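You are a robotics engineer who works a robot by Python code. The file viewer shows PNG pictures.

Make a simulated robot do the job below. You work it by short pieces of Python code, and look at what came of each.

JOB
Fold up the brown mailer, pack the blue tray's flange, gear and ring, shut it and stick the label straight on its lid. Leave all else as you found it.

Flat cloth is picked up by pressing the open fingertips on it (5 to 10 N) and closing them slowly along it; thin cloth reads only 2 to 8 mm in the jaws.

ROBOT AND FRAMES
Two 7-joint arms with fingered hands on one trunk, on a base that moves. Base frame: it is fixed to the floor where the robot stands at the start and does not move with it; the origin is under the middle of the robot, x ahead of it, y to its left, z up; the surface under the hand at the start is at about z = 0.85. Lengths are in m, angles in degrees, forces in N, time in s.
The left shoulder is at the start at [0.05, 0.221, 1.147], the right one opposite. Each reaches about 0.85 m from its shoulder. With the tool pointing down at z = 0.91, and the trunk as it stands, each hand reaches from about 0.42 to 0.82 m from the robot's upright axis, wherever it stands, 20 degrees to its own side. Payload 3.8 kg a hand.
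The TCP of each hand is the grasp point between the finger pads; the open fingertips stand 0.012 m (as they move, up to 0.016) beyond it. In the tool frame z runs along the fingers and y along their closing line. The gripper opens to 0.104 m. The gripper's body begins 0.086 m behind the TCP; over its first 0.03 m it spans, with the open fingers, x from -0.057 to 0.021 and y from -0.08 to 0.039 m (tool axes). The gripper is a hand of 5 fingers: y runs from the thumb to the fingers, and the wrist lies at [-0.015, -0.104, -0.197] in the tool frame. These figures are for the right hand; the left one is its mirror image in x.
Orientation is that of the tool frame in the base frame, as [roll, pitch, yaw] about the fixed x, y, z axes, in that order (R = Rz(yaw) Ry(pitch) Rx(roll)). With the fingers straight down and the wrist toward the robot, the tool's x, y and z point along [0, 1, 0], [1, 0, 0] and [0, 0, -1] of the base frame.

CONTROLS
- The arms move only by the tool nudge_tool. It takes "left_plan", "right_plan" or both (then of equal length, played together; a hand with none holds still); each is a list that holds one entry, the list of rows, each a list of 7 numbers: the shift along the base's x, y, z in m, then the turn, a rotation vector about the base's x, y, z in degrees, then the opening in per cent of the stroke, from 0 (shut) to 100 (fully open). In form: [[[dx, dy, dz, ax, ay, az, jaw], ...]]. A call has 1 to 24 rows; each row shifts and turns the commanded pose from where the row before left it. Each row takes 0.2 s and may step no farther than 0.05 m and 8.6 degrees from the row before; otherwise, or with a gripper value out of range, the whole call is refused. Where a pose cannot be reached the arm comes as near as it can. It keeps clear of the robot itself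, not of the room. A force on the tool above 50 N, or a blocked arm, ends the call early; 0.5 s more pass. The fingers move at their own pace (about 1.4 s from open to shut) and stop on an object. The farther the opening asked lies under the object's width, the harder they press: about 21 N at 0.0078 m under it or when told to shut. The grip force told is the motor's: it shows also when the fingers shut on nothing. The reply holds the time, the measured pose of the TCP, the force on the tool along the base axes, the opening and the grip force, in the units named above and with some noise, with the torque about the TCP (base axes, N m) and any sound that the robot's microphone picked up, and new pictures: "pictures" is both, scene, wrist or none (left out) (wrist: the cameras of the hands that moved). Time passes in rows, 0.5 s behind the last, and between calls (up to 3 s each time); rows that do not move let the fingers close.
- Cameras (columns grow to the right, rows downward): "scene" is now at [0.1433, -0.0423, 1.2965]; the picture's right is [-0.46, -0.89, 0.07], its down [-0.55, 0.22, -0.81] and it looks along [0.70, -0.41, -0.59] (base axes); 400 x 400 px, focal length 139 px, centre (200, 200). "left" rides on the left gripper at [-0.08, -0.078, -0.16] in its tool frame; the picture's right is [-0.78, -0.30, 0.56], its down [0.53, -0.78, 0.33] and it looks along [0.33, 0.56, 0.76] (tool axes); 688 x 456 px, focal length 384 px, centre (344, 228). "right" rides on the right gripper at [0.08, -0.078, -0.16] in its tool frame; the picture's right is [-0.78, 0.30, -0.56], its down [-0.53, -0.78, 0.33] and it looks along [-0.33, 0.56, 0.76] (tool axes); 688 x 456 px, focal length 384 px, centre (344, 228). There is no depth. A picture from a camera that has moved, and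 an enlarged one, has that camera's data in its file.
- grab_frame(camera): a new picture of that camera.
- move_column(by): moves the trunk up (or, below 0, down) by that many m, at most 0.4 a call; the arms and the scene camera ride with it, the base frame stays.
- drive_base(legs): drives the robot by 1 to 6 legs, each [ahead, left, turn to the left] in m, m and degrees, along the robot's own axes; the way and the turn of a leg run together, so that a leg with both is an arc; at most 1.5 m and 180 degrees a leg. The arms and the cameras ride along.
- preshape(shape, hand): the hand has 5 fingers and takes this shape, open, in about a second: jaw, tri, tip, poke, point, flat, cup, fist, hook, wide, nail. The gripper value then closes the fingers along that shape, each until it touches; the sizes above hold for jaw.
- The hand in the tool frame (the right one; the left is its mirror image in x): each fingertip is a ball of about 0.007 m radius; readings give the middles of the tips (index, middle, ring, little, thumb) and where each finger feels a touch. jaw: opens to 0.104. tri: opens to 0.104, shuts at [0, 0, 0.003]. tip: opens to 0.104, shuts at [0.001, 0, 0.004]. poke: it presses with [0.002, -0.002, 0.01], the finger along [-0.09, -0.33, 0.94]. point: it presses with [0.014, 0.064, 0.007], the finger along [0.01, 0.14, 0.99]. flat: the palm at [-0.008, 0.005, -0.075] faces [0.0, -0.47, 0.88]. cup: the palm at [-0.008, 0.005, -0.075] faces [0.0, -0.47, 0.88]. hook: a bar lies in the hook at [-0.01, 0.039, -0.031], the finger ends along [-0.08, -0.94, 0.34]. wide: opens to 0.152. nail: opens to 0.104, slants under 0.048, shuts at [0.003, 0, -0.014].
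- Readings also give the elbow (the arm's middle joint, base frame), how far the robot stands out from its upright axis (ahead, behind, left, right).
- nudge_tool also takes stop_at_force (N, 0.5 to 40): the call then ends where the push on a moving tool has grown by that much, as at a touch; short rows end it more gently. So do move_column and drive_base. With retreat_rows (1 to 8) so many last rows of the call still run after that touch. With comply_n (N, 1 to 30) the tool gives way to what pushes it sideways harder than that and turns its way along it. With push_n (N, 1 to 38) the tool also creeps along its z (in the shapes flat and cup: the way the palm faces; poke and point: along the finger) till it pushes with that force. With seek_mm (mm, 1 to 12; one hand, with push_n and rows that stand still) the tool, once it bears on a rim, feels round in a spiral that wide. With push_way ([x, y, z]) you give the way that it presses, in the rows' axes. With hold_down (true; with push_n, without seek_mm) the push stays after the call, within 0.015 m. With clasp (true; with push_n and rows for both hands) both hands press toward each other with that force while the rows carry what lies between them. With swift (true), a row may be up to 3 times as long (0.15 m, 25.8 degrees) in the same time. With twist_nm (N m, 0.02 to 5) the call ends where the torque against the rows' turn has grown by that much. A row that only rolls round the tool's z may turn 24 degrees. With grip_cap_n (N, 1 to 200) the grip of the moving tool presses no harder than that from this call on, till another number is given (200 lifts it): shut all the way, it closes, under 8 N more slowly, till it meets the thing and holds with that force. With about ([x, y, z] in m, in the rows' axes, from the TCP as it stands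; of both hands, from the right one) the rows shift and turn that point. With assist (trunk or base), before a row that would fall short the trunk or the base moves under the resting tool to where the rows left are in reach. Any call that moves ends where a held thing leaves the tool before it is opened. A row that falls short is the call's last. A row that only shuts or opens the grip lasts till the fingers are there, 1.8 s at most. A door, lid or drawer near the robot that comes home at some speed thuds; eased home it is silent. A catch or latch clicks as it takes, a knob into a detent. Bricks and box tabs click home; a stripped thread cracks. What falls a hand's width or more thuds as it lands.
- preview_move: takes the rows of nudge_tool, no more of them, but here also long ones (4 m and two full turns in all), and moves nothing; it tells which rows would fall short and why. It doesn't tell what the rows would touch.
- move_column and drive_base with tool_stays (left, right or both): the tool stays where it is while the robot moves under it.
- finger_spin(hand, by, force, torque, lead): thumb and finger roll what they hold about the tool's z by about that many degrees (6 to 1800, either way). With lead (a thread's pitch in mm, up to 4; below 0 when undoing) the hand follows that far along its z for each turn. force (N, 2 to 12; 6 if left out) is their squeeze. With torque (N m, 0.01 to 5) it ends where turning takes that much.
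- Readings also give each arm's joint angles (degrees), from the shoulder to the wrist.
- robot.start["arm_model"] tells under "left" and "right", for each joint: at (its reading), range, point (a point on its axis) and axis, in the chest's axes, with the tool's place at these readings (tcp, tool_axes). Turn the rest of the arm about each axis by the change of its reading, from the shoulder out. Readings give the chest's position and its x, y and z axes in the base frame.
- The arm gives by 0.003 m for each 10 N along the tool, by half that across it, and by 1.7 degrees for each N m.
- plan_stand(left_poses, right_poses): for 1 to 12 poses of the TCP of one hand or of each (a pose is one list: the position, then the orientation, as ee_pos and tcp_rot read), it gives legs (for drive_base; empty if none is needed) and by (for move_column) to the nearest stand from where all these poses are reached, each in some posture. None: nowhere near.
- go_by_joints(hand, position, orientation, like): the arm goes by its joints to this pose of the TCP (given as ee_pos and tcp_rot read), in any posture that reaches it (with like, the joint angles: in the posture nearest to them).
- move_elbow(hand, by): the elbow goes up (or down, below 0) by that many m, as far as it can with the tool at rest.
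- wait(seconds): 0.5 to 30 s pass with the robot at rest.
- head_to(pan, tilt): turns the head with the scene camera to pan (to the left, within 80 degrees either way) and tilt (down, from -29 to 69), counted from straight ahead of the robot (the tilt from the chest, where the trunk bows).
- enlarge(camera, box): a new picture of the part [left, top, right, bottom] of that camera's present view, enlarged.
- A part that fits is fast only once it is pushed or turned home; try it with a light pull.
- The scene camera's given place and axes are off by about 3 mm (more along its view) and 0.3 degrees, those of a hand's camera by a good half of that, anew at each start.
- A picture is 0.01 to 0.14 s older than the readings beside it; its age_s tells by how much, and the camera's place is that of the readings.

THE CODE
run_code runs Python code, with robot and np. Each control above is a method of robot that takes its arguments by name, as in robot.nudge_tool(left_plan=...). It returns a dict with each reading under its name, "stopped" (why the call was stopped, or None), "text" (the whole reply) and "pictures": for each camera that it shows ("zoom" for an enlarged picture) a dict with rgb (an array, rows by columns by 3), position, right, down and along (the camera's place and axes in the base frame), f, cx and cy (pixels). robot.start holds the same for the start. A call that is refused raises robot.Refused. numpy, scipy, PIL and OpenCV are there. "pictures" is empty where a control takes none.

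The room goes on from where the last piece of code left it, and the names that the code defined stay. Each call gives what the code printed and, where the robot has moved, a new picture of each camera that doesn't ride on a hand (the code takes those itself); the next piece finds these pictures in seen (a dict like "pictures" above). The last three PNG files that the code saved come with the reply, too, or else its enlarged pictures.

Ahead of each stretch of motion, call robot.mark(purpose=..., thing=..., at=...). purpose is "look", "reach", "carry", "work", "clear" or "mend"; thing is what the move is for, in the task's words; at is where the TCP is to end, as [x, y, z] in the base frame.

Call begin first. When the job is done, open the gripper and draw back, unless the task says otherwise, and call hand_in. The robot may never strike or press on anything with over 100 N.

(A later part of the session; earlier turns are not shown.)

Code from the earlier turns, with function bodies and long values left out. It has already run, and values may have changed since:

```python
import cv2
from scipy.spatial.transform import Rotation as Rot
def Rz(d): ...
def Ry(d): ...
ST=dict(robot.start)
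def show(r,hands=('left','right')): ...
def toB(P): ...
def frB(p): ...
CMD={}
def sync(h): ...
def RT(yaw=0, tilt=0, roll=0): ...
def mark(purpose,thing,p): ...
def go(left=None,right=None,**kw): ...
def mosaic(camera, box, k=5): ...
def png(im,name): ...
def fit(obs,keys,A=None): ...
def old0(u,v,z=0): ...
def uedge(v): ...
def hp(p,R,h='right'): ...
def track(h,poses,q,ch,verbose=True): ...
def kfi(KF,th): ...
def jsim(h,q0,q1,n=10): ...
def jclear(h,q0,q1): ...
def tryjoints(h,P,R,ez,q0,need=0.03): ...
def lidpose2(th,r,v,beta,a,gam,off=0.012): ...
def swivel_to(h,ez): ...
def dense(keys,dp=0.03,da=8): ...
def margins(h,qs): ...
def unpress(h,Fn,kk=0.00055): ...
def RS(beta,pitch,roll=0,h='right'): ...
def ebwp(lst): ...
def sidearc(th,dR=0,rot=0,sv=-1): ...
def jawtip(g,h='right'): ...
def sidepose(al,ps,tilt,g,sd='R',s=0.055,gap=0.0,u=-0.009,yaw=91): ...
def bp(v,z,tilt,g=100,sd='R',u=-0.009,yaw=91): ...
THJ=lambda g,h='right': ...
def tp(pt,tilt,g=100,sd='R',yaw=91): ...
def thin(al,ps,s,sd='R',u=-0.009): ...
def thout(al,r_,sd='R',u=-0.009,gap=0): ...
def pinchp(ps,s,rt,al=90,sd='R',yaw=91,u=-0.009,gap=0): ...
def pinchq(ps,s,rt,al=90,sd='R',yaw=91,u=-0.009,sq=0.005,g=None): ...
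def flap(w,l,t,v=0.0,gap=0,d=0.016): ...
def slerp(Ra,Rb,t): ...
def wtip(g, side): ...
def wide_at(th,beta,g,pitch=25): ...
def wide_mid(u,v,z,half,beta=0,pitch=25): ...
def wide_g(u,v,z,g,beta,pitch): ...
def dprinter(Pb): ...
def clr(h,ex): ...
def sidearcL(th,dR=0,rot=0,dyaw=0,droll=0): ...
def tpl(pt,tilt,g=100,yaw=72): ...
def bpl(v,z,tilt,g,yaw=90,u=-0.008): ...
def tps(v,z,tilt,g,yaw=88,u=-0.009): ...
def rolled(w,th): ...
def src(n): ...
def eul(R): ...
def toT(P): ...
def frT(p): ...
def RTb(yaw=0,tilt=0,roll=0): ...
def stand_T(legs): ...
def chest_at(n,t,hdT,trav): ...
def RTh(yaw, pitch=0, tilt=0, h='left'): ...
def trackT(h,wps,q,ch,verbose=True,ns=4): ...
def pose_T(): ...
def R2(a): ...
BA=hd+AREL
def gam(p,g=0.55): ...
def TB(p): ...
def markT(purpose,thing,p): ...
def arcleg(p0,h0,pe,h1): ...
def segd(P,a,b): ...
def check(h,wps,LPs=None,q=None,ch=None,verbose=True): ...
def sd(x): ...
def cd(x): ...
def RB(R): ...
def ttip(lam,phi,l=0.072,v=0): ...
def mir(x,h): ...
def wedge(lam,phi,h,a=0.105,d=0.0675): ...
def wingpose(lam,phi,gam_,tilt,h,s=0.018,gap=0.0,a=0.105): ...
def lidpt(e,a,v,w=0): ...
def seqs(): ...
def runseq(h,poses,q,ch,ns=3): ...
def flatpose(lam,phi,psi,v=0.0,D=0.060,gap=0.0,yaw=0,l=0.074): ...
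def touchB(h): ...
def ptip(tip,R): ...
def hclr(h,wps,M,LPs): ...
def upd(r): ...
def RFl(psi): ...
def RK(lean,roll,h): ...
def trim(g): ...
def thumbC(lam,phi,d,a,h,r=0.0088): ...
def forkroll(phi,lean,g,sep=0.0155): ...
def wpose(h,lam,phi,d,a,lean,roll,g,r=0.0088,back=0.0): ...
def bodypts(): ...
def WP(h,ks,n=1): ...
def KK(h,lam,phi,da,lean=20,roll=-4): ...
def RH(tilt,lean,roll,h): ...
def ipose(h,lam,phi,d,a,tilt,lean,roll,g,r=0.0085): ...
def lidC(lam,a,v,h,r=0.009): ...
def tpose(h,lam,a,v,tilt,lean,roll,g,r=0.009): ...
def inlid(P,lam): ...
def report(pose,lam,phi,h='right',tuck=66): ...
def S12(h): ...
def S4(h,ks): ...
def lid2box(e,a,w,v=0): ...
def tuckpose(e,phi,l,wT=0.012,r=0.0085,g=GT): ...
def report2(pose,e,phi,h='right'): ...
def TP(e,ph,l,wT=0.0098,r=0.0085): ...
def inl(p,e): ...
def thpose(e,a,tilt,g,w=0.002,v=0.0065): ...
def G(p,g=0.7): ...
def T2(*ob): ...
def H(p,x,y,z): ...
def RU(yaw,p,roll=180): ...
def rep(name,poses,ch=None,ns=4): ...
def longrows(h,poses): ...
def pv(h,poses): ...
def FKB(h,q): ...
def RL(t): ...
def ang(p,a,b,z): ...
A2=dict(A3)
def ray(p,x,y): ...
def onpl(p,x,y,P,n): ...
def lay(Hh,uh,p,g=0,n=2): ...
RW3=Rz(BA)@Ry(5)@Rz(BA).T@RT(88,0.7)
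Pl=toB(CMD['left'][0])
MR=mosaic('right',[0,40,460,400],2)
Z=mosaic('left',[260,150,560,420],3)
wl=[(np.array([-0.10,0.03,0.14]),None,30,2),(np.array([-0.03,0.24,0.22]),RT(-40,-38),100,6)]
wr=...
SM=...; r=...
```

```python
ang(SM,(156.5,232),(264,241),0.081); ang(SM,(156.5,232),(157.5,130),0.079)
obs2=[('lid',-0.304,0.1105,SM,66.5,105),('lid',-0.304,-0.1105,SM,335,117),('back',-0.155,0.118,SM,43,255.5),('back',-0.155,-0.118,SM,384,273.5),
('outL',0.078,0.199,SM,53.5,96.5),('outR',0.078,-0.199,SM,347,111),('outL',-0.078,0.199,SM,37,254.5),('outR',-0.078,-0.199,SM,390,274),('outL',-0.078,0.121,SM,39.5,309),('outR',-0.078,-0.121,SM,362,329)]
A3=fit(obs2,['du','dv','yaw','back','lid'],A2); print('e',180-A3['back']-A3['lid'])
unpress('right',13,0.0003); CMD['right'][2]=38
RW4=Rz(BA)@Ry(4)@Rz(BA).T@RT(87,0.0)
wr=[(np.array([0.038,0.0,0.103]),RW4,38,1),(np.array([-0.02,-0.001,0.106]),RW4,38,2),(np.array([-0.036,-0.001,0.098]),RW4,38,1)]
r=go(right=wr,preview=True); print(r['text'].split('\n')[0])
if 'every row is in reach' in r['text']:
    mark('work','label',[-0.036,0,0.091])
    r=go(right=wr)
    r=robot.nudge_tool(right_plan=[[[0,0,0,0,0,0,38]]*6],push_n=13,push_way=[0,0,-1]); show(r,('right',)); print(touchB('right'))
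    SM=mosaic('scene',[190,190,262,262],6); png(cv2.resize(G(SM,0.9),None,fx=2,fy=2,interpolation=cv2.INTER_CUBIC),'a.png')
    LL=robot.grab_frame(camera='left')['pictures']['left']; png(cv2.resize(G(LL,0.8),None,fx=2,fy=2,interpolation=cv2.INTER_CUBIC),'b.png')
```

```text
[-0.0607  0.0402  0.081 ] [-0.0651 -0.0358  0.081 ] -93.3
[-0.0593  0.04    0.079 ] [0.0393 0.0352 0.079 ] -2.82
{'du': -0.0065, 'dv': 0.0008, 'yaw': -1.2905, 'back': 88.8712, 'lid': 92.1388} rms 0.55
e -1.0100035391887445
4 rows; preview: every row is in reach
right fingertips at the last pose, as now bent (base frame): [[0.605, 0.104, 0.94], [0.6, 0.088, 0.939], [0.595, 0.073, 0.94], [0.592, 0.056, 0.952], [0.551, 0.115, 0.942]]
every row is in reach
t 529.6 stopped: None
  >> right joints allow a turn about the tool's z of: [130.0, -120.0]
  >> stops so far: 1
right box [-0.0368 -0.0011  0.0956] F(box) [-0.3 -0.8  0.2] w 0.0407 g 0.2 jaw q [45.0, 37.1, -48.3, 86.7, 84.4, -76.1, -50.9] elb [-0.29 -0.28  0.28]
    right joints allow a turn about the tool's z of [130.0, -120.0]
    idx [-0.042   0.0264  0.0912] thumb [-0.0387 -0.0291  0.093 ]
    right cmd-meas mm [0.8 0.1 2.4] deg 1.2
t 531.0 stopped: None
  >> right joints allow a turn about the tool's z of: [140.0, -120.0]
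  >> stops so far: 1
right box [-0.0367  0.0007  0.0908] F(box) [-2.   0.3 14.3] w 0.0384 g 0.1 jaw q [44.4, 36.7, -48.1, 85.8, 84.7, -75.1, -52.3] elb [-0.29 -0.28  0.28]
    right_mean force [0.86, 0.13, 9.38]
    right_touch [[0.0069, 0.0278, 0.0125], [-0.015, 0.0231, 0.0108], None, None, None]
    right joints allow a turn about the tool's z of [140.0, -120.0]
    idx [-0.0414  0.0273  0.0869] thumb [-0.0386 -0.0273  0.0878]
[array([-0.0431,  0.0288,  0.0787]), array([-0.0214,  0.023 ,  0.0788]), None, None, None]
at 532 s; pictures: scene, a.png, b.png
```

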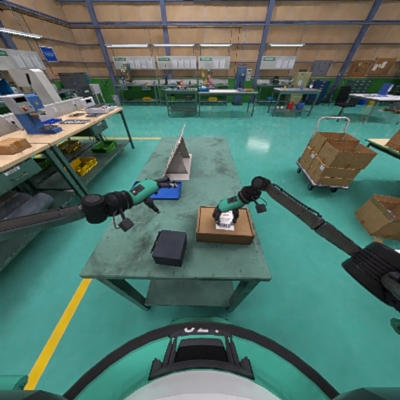

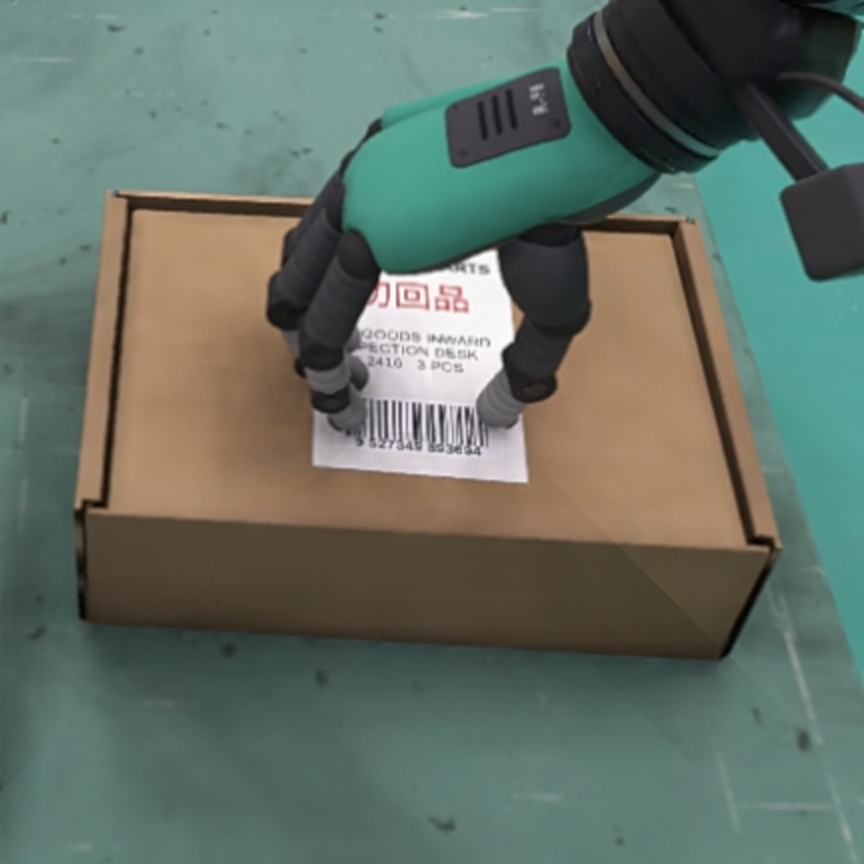

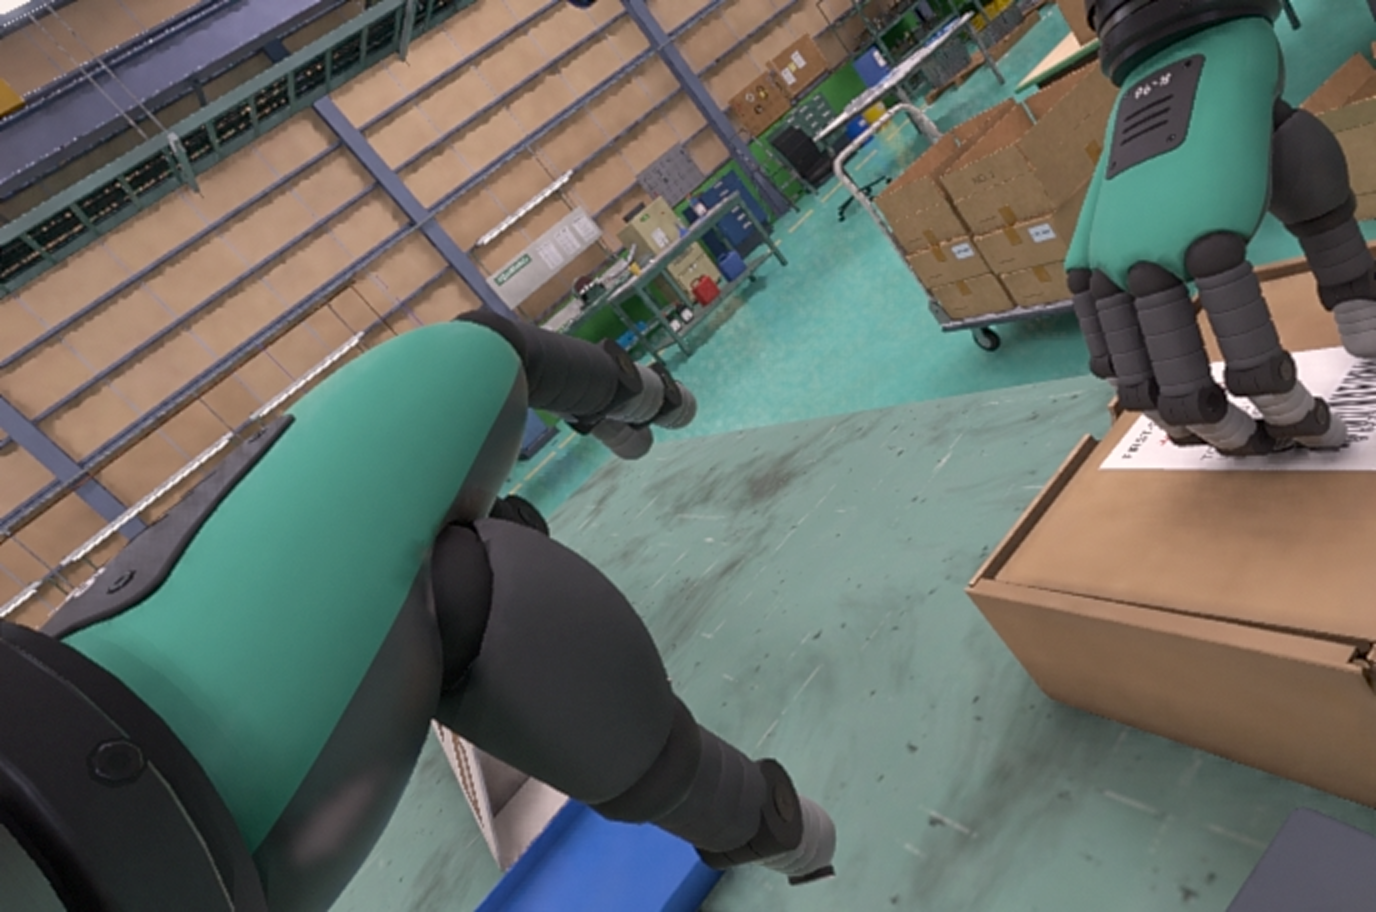

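```python
dv_=Rz(BA)@np.array([0.0105,-0.0005,0]); rv=Rz(BA)@np.array([1.4,0,0])
rows=[[0,0,0,*map(float,rv),38],[0,0,0,0,0,0,38]]+[[*map(float,dv_),0,0,0,38]]*6
mark('work','label',[0.026,-0.003,0.089])
r=robot.nudge_tool(right_plan=[rows],push_n=9,push_way=[0,0,-1]); show(r,('right',)); print(touchB('right'))
SM=mosaic('scene',[190,185,262,257],6); png(cv2.resize(G(SM,0.9),None,fx=2,fy=2,interpolation=cv2.INTER_CUBIC),'a.png')
```

```text
t 534.5 stopped: None
  >> right joints allow a turn about the tool's z of: [200.0, -40.0]
  >> stops so far: 1
right box [ 0.0261 -0.0023  0.0888] F(box) [-1.1 -0.3  5.9] w 0.0402 g 0.0 jaw q [52.3, 27.5, -47.8, 65.3, 85.8, -78.1, -62.4] elb [-0.25 -0.23  0.29]
    right_touch [None, [-0.0156, 0.0254, 0.0122], None, None, [0.0038, -0.032, 0.012]]
    right joints allow a turn about the tool's z of [200.0, -40.0]
    idx [0.0206 0.0253 0.0857] thumb [ 0.0243 -0.0302  0.0852]
[None, array([0.0418, 0.0226, 0.0757]), None, None, array([ 0.0198, -0.0338,  0.0767])]
at 535 s; pictures: scene, a.png
```

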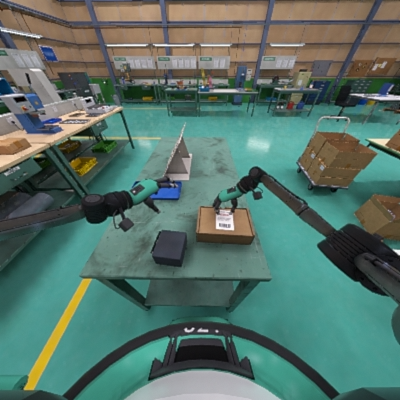

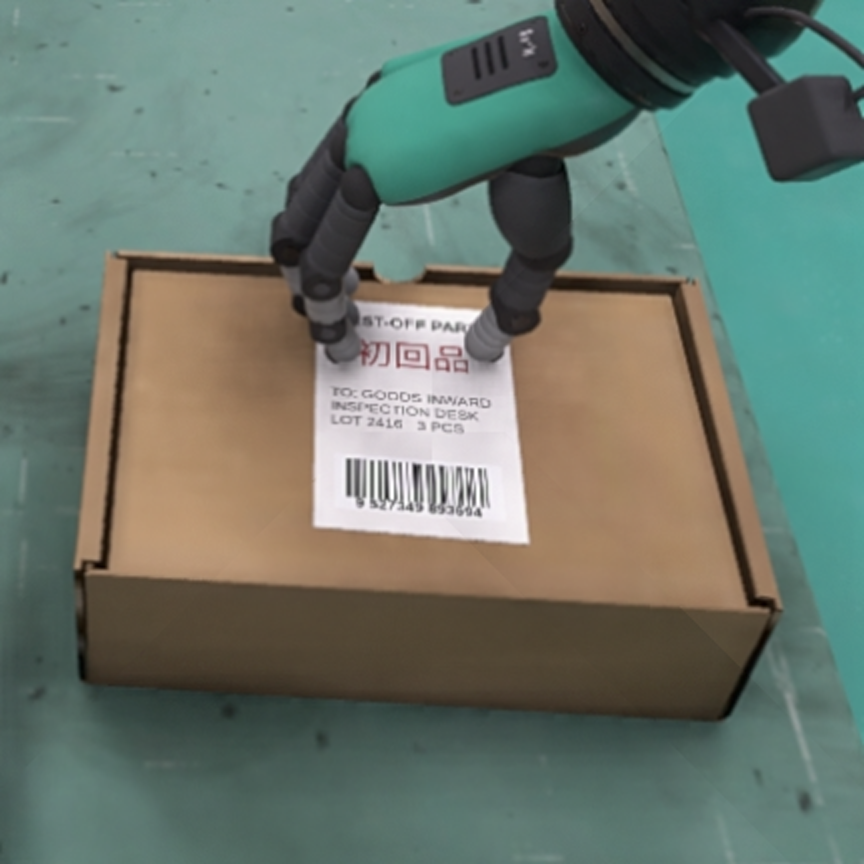

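```python
unpress('right',7,0.0003); CMD['right'][2]=38
wr=[(np.array([0.026,-0.008,0.115]),None,38,1),(np.array([0.02,-0.18,0.23]),RT(75,0),100,7)]
r=go(right=wr,preview=True); print(r['text'].split('\n')[0])
if 'every row is in reach' in r['text']:
    mark('clear','label',wr[-1][0])
    r=go(right=wr)
    SM=mosaic('scene',[190,190,262,255],6); png(cv2.resize(G(SM,0.9),None,fx=2,fy=2,interpolation=cv2.INTER_CUBIC),'a.png')
    MR=mosaic('right',[90,0,400,300],4); png(G(MR,0.9),'b.png')
    ML=mosaic('left',[470,100,688,420],4); png(G(ML,0.8),'c.png')
```

```text
Traceback (most recent call last):
  File "code15", line 4, in go
    r=_go(left=left,right=right,**kw)
  File "code11", line 31, in go
    if right is not None: P['right']=expand('right',right,dp,da)
                                     ~~~~~~^^^^^^^^^^^^^^^^^^^^^
  File "code11", line 21, in expand
    out+=interp(cur,b,n); cur=b
         ~~~~~~^^^^^^^^^
  File "code11", line 14, in interp
    return [[a[0]+(b[0]-a[0])*k/n, rv(d*k/n)@a[1], b[2]] for k in range(1,n+1)]
                                   ~~^^^^^^^
TypeError: 'numpy.ndarray' object is not callable
at 535 s; pictures: none, as the robot has not moved
```

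```python
def rv(a): return Rot.from_rotvec(a).as_matrix()
wr=[(np.array([0.026,-0.008,0.115]),None,38,1),(np.array([0.02,-0.18,0.23]),RT(75,0),100,7)]
r=go(right=wr,preview=True); print(r['text'].split('\n')[0])
if 'every row is in reach' in r['text']:
    mark('clear','label',wr[-1][0])
    r=go(right=wr)
    SM=mosaic('scene',[190,190,262,255],6); png(cv2.resize(G(SM,0.9),None,fx=2,fy=2,interpolation=cv2.INTER_CUBIC),'a.png')
    MR=mosaic('right',[90,0,400,300],4); png(G(MR,0.9),'b.png')
    ML=mosaic('left',[470,100,688,420],4); png(G(ML,0.8),'c.png')
```

```text
8 rows; preview: every row is in reach
right fingertips at the last pose, as now bent (base frame): [[0.416, 0.09, 1.074], [0.407, 0.075, 1.074], [0.401, 0.061, 1.077], [0.393, 0.046, 1.09], [0.366, 0.112, 1.075]]
every row is in reach
t 539.6 stopped: None
  >> right joints allow a turn about the tool's z of: [220.0, -110.0]
  >> stops so far: 1
right box [ 0.0192 -0.1821  0.2266] F(box) [-0.4  0.3  0.1] w 0.0979 g 0.1 jaw q [52.7, 52.8, -35.0, 81.0, 94.2, -86.8, -55.1] elb [-0.31 -0.35  0.34]
    right joints allow a turn about the tool's z of [220.0, -110.0]
    idx [ 0.0284 -0.1257  0.2231] thumb [ 0.0031 -0.2395  0.2261]
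    right cmd-meas mm [0.8 2.1 3.4] deg 0.8
at 545 s; pictures: scene, a.png, b.png, c.png
```

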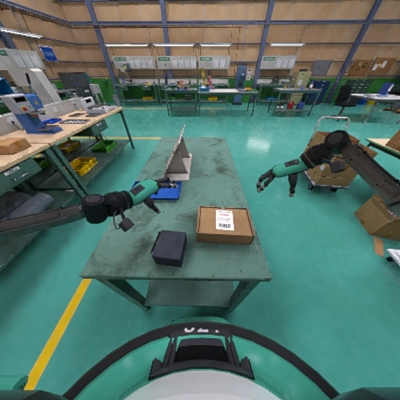

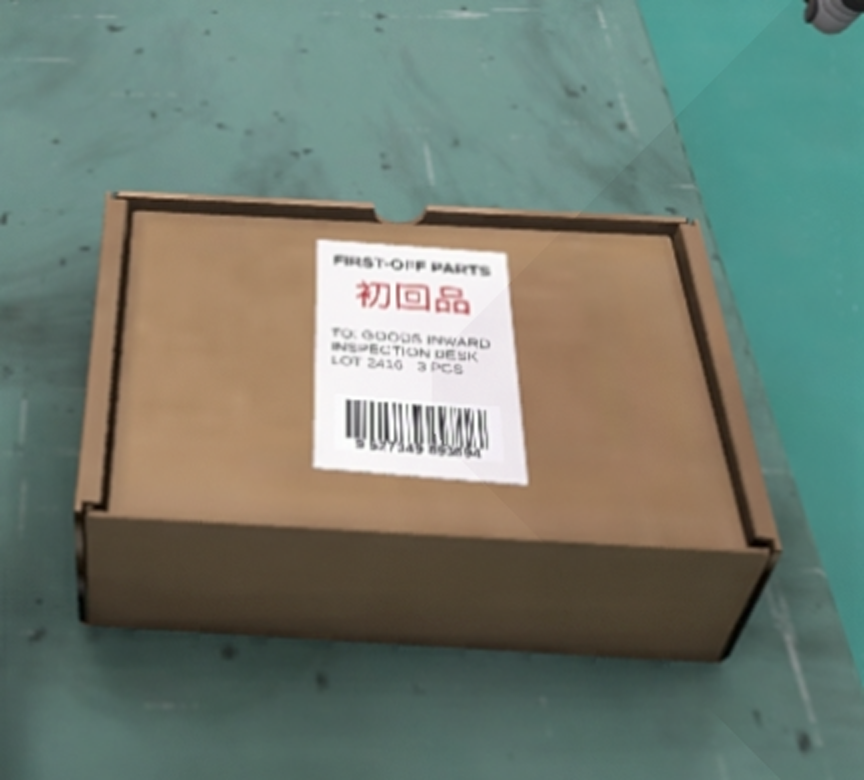

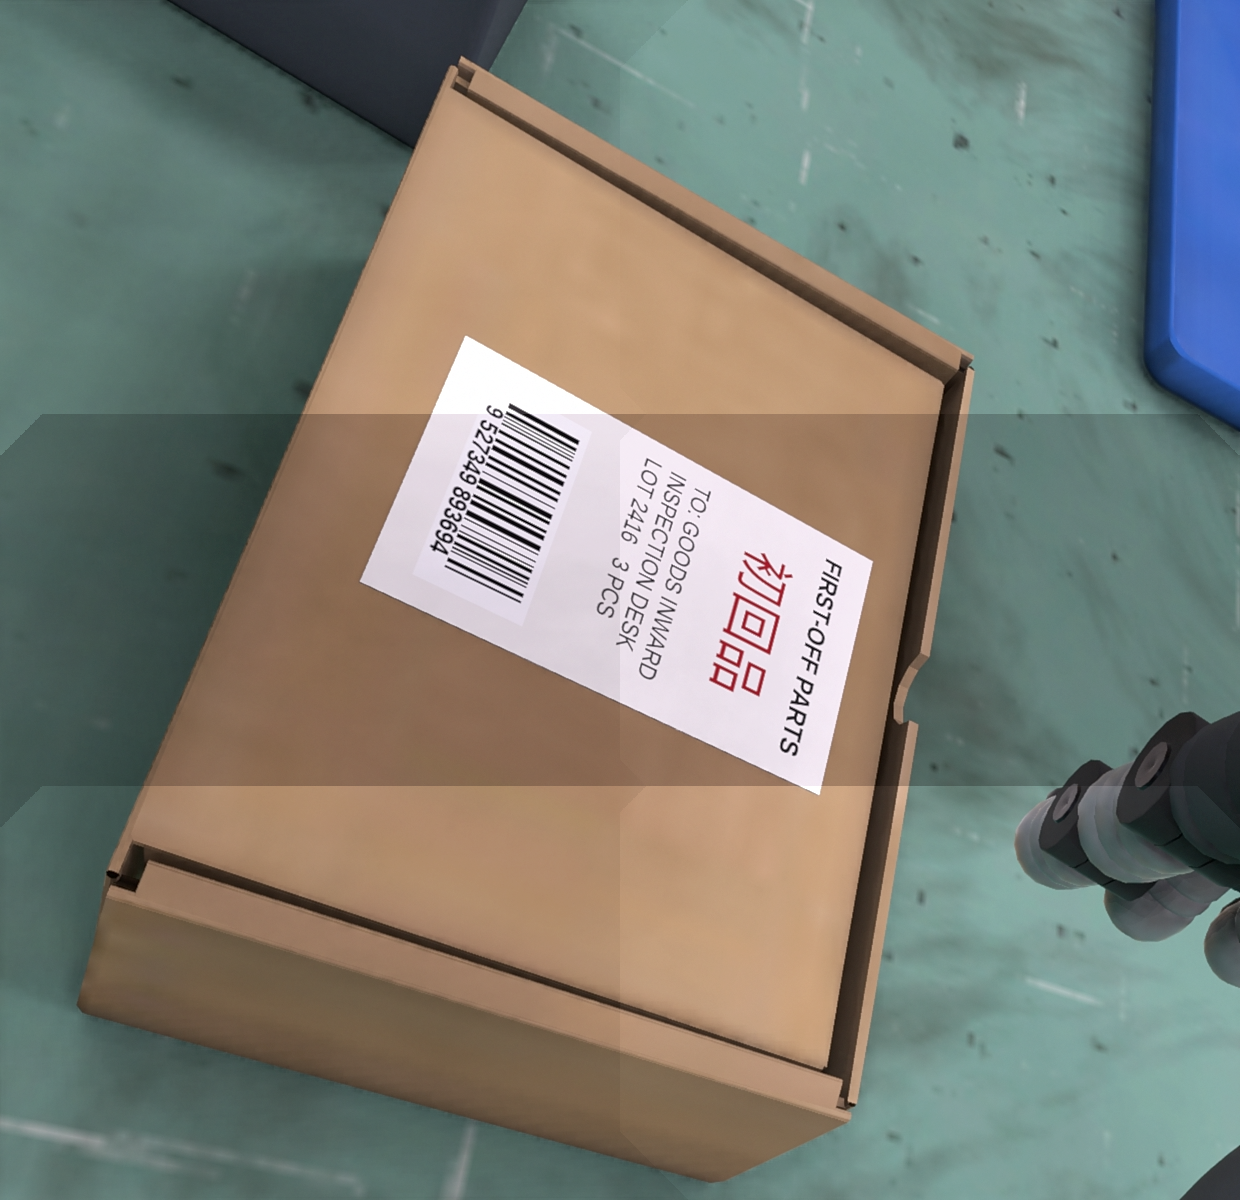

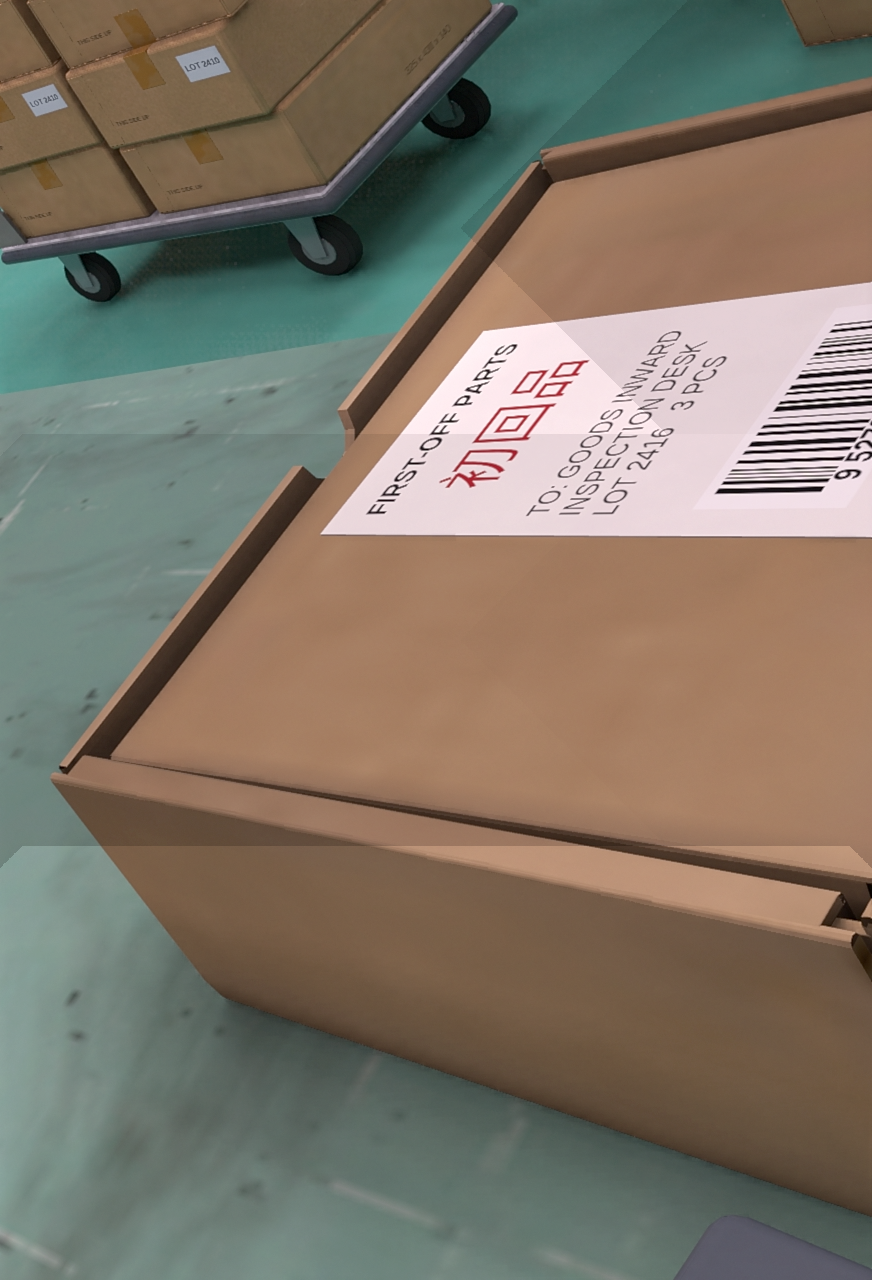

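```python
Hm=cv2.getPerspectiveTransform(np.float32([[455,91],[944,385],[828,1068],[134,842]]),np.float32([[-0.0745,0.1105],[0.0745,0.1105],[0.0745,-0.1105],[-0.0745,-0.1105]]))
Lc=cv2.perspectiveTransform(np.float32([[[465,336],[873,562],[820,795],[360,581]]]),Hm)[0]; print(Lc.round(4),Lc.mean(0))
print([np.degrees(np.arctan2(*(Lc[b]-Lc[a])[[1,0]])).round(2) for a,b in((0,1),(3,2),(3,0),(2,1))])
print('lid front height',T2((MR,944,385),(ML,111,758)),T2((MR,828,1068),(ML,552,183)))
r=robot.wait(seconds=4); show(r)
SM2=mosaic('scene',[120,120,275,285],5); png(G(SM2,0.9),'a.png')
ML3=mosaic('left',[470,100,688,420],4); print('picture change',np.abs(cv2.GaussianBlur(np.asarray(ML3['rgb']),(0,0),2).astype(float)-cv2.GaussianBlur(np.asarray(ML['rgb']),(0,0),2)).mean())
png(G(ML3,0.8),'c.png')
for nm,(x,y,z) in dict(boxRB=(362,330,0),boxRF=(347,111,0.079)).items(): print(nm,toT(frB(H(SM,x,y,z))).round(3))
```

```text
[[-0.0524  0.0389]
 [ 0.0623  0.0349]
 [ 0.0597 -0.0416]
 [-0.0547 -0.0372]] [ 0.00370822 -0.00124123]
[np.float32(-1.97), np.float32(-2.21), np.float32(88.31), np.float32(88.06)]
lid front height (array([0.06971257, 0.1076225 , 0.07431673]), np.float64(0.0009118120838081831)) (array([ 0.06421961, -0.11204685,  0.07519176]), np.float64(0.00044807109855471097))
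t 551.2 stopped: None
  >> stops so far: 1
left box [-0.025   0.2383  0.2207] F(box) [0.7 0.1 1.1] w 0.0964 g 0.1 tri q [73.6, 74.2, -94.1, 121.0, 160.2, 6.5, -84.0] elb [-0.41  0.59  0.41]
    left_mean force [-0.05, -0.11, 0.09]
    idx [0.0058 0.2007 0.2537] thumb [-0.0598  0.2671  0.1827]
right box [ 0.0191 -0.182   0.2265] F(box) [ 0.3 -0.2 -0.5] w 0.0978 g 0.0 jaw q [52.8, 52.8, -35.1, 81.0, 94.2, -86.8, -55.1] elb [-0.31 -0.35  0.34]
    right_mean force [-0.11, 0.03, 0.0]
    idx [ 0.0283 -0.1256  0.223 ] thumb [ 0.003  -0.2394  0.226 ]
picture change 6.584143551701071
boxRB [0.422 0.287 0.   ]
boxRF [0.416 0.135 0.079]
at 555 s; pictures: scene, a.png, c.png
```

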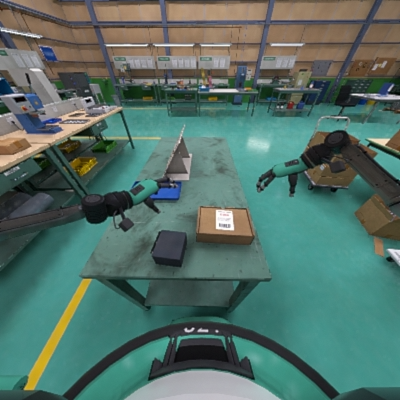

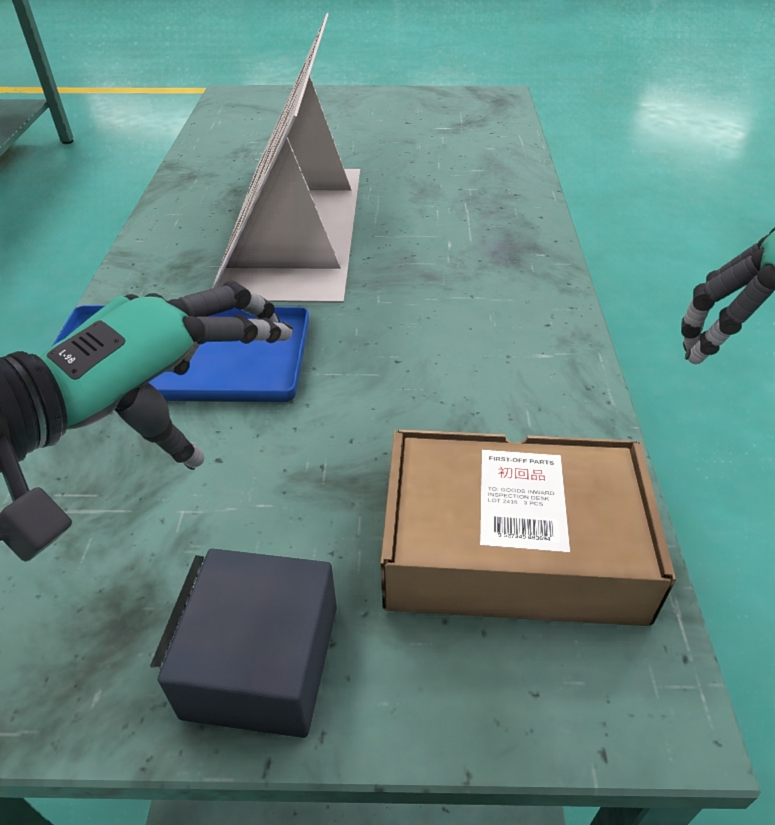

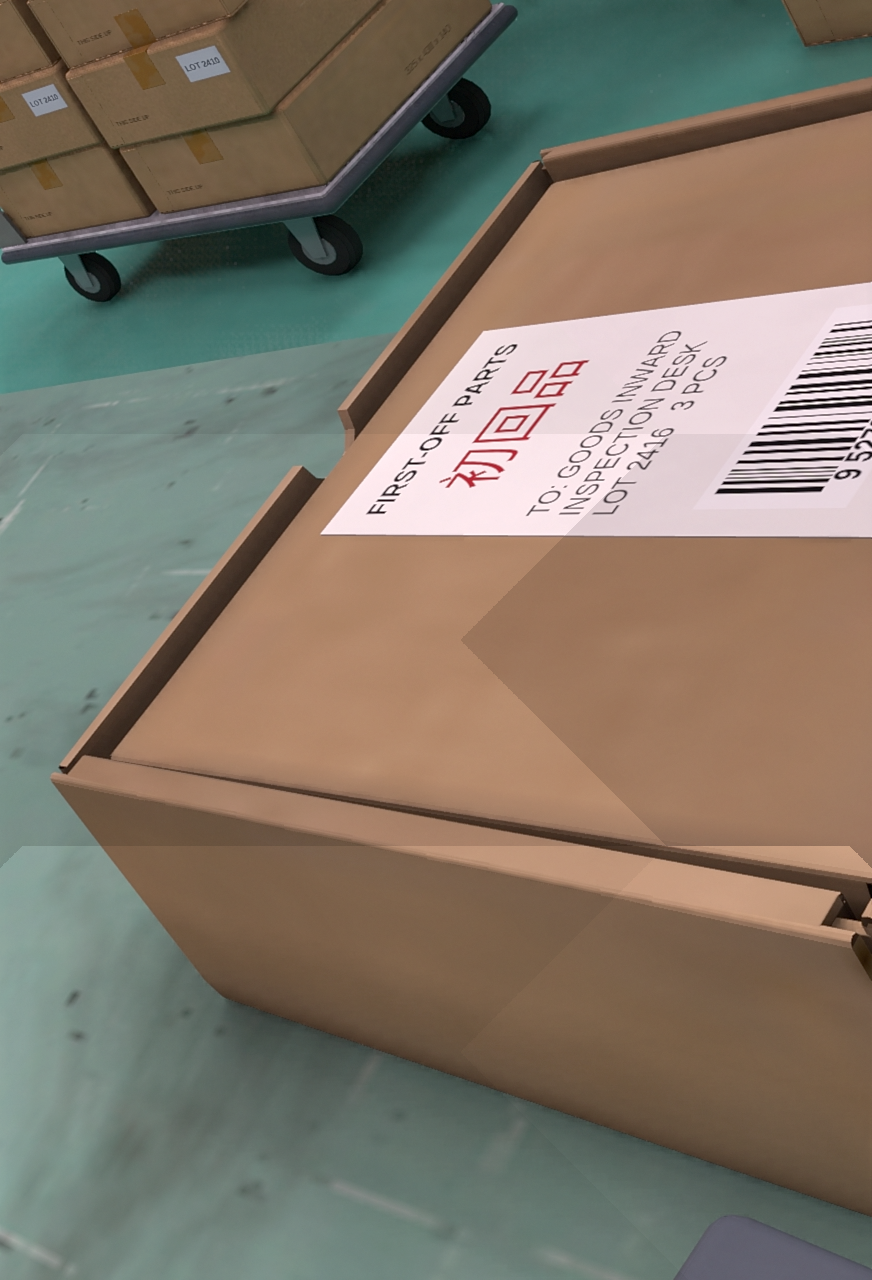

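Request:
hand_in()

```text
Handed in.
```

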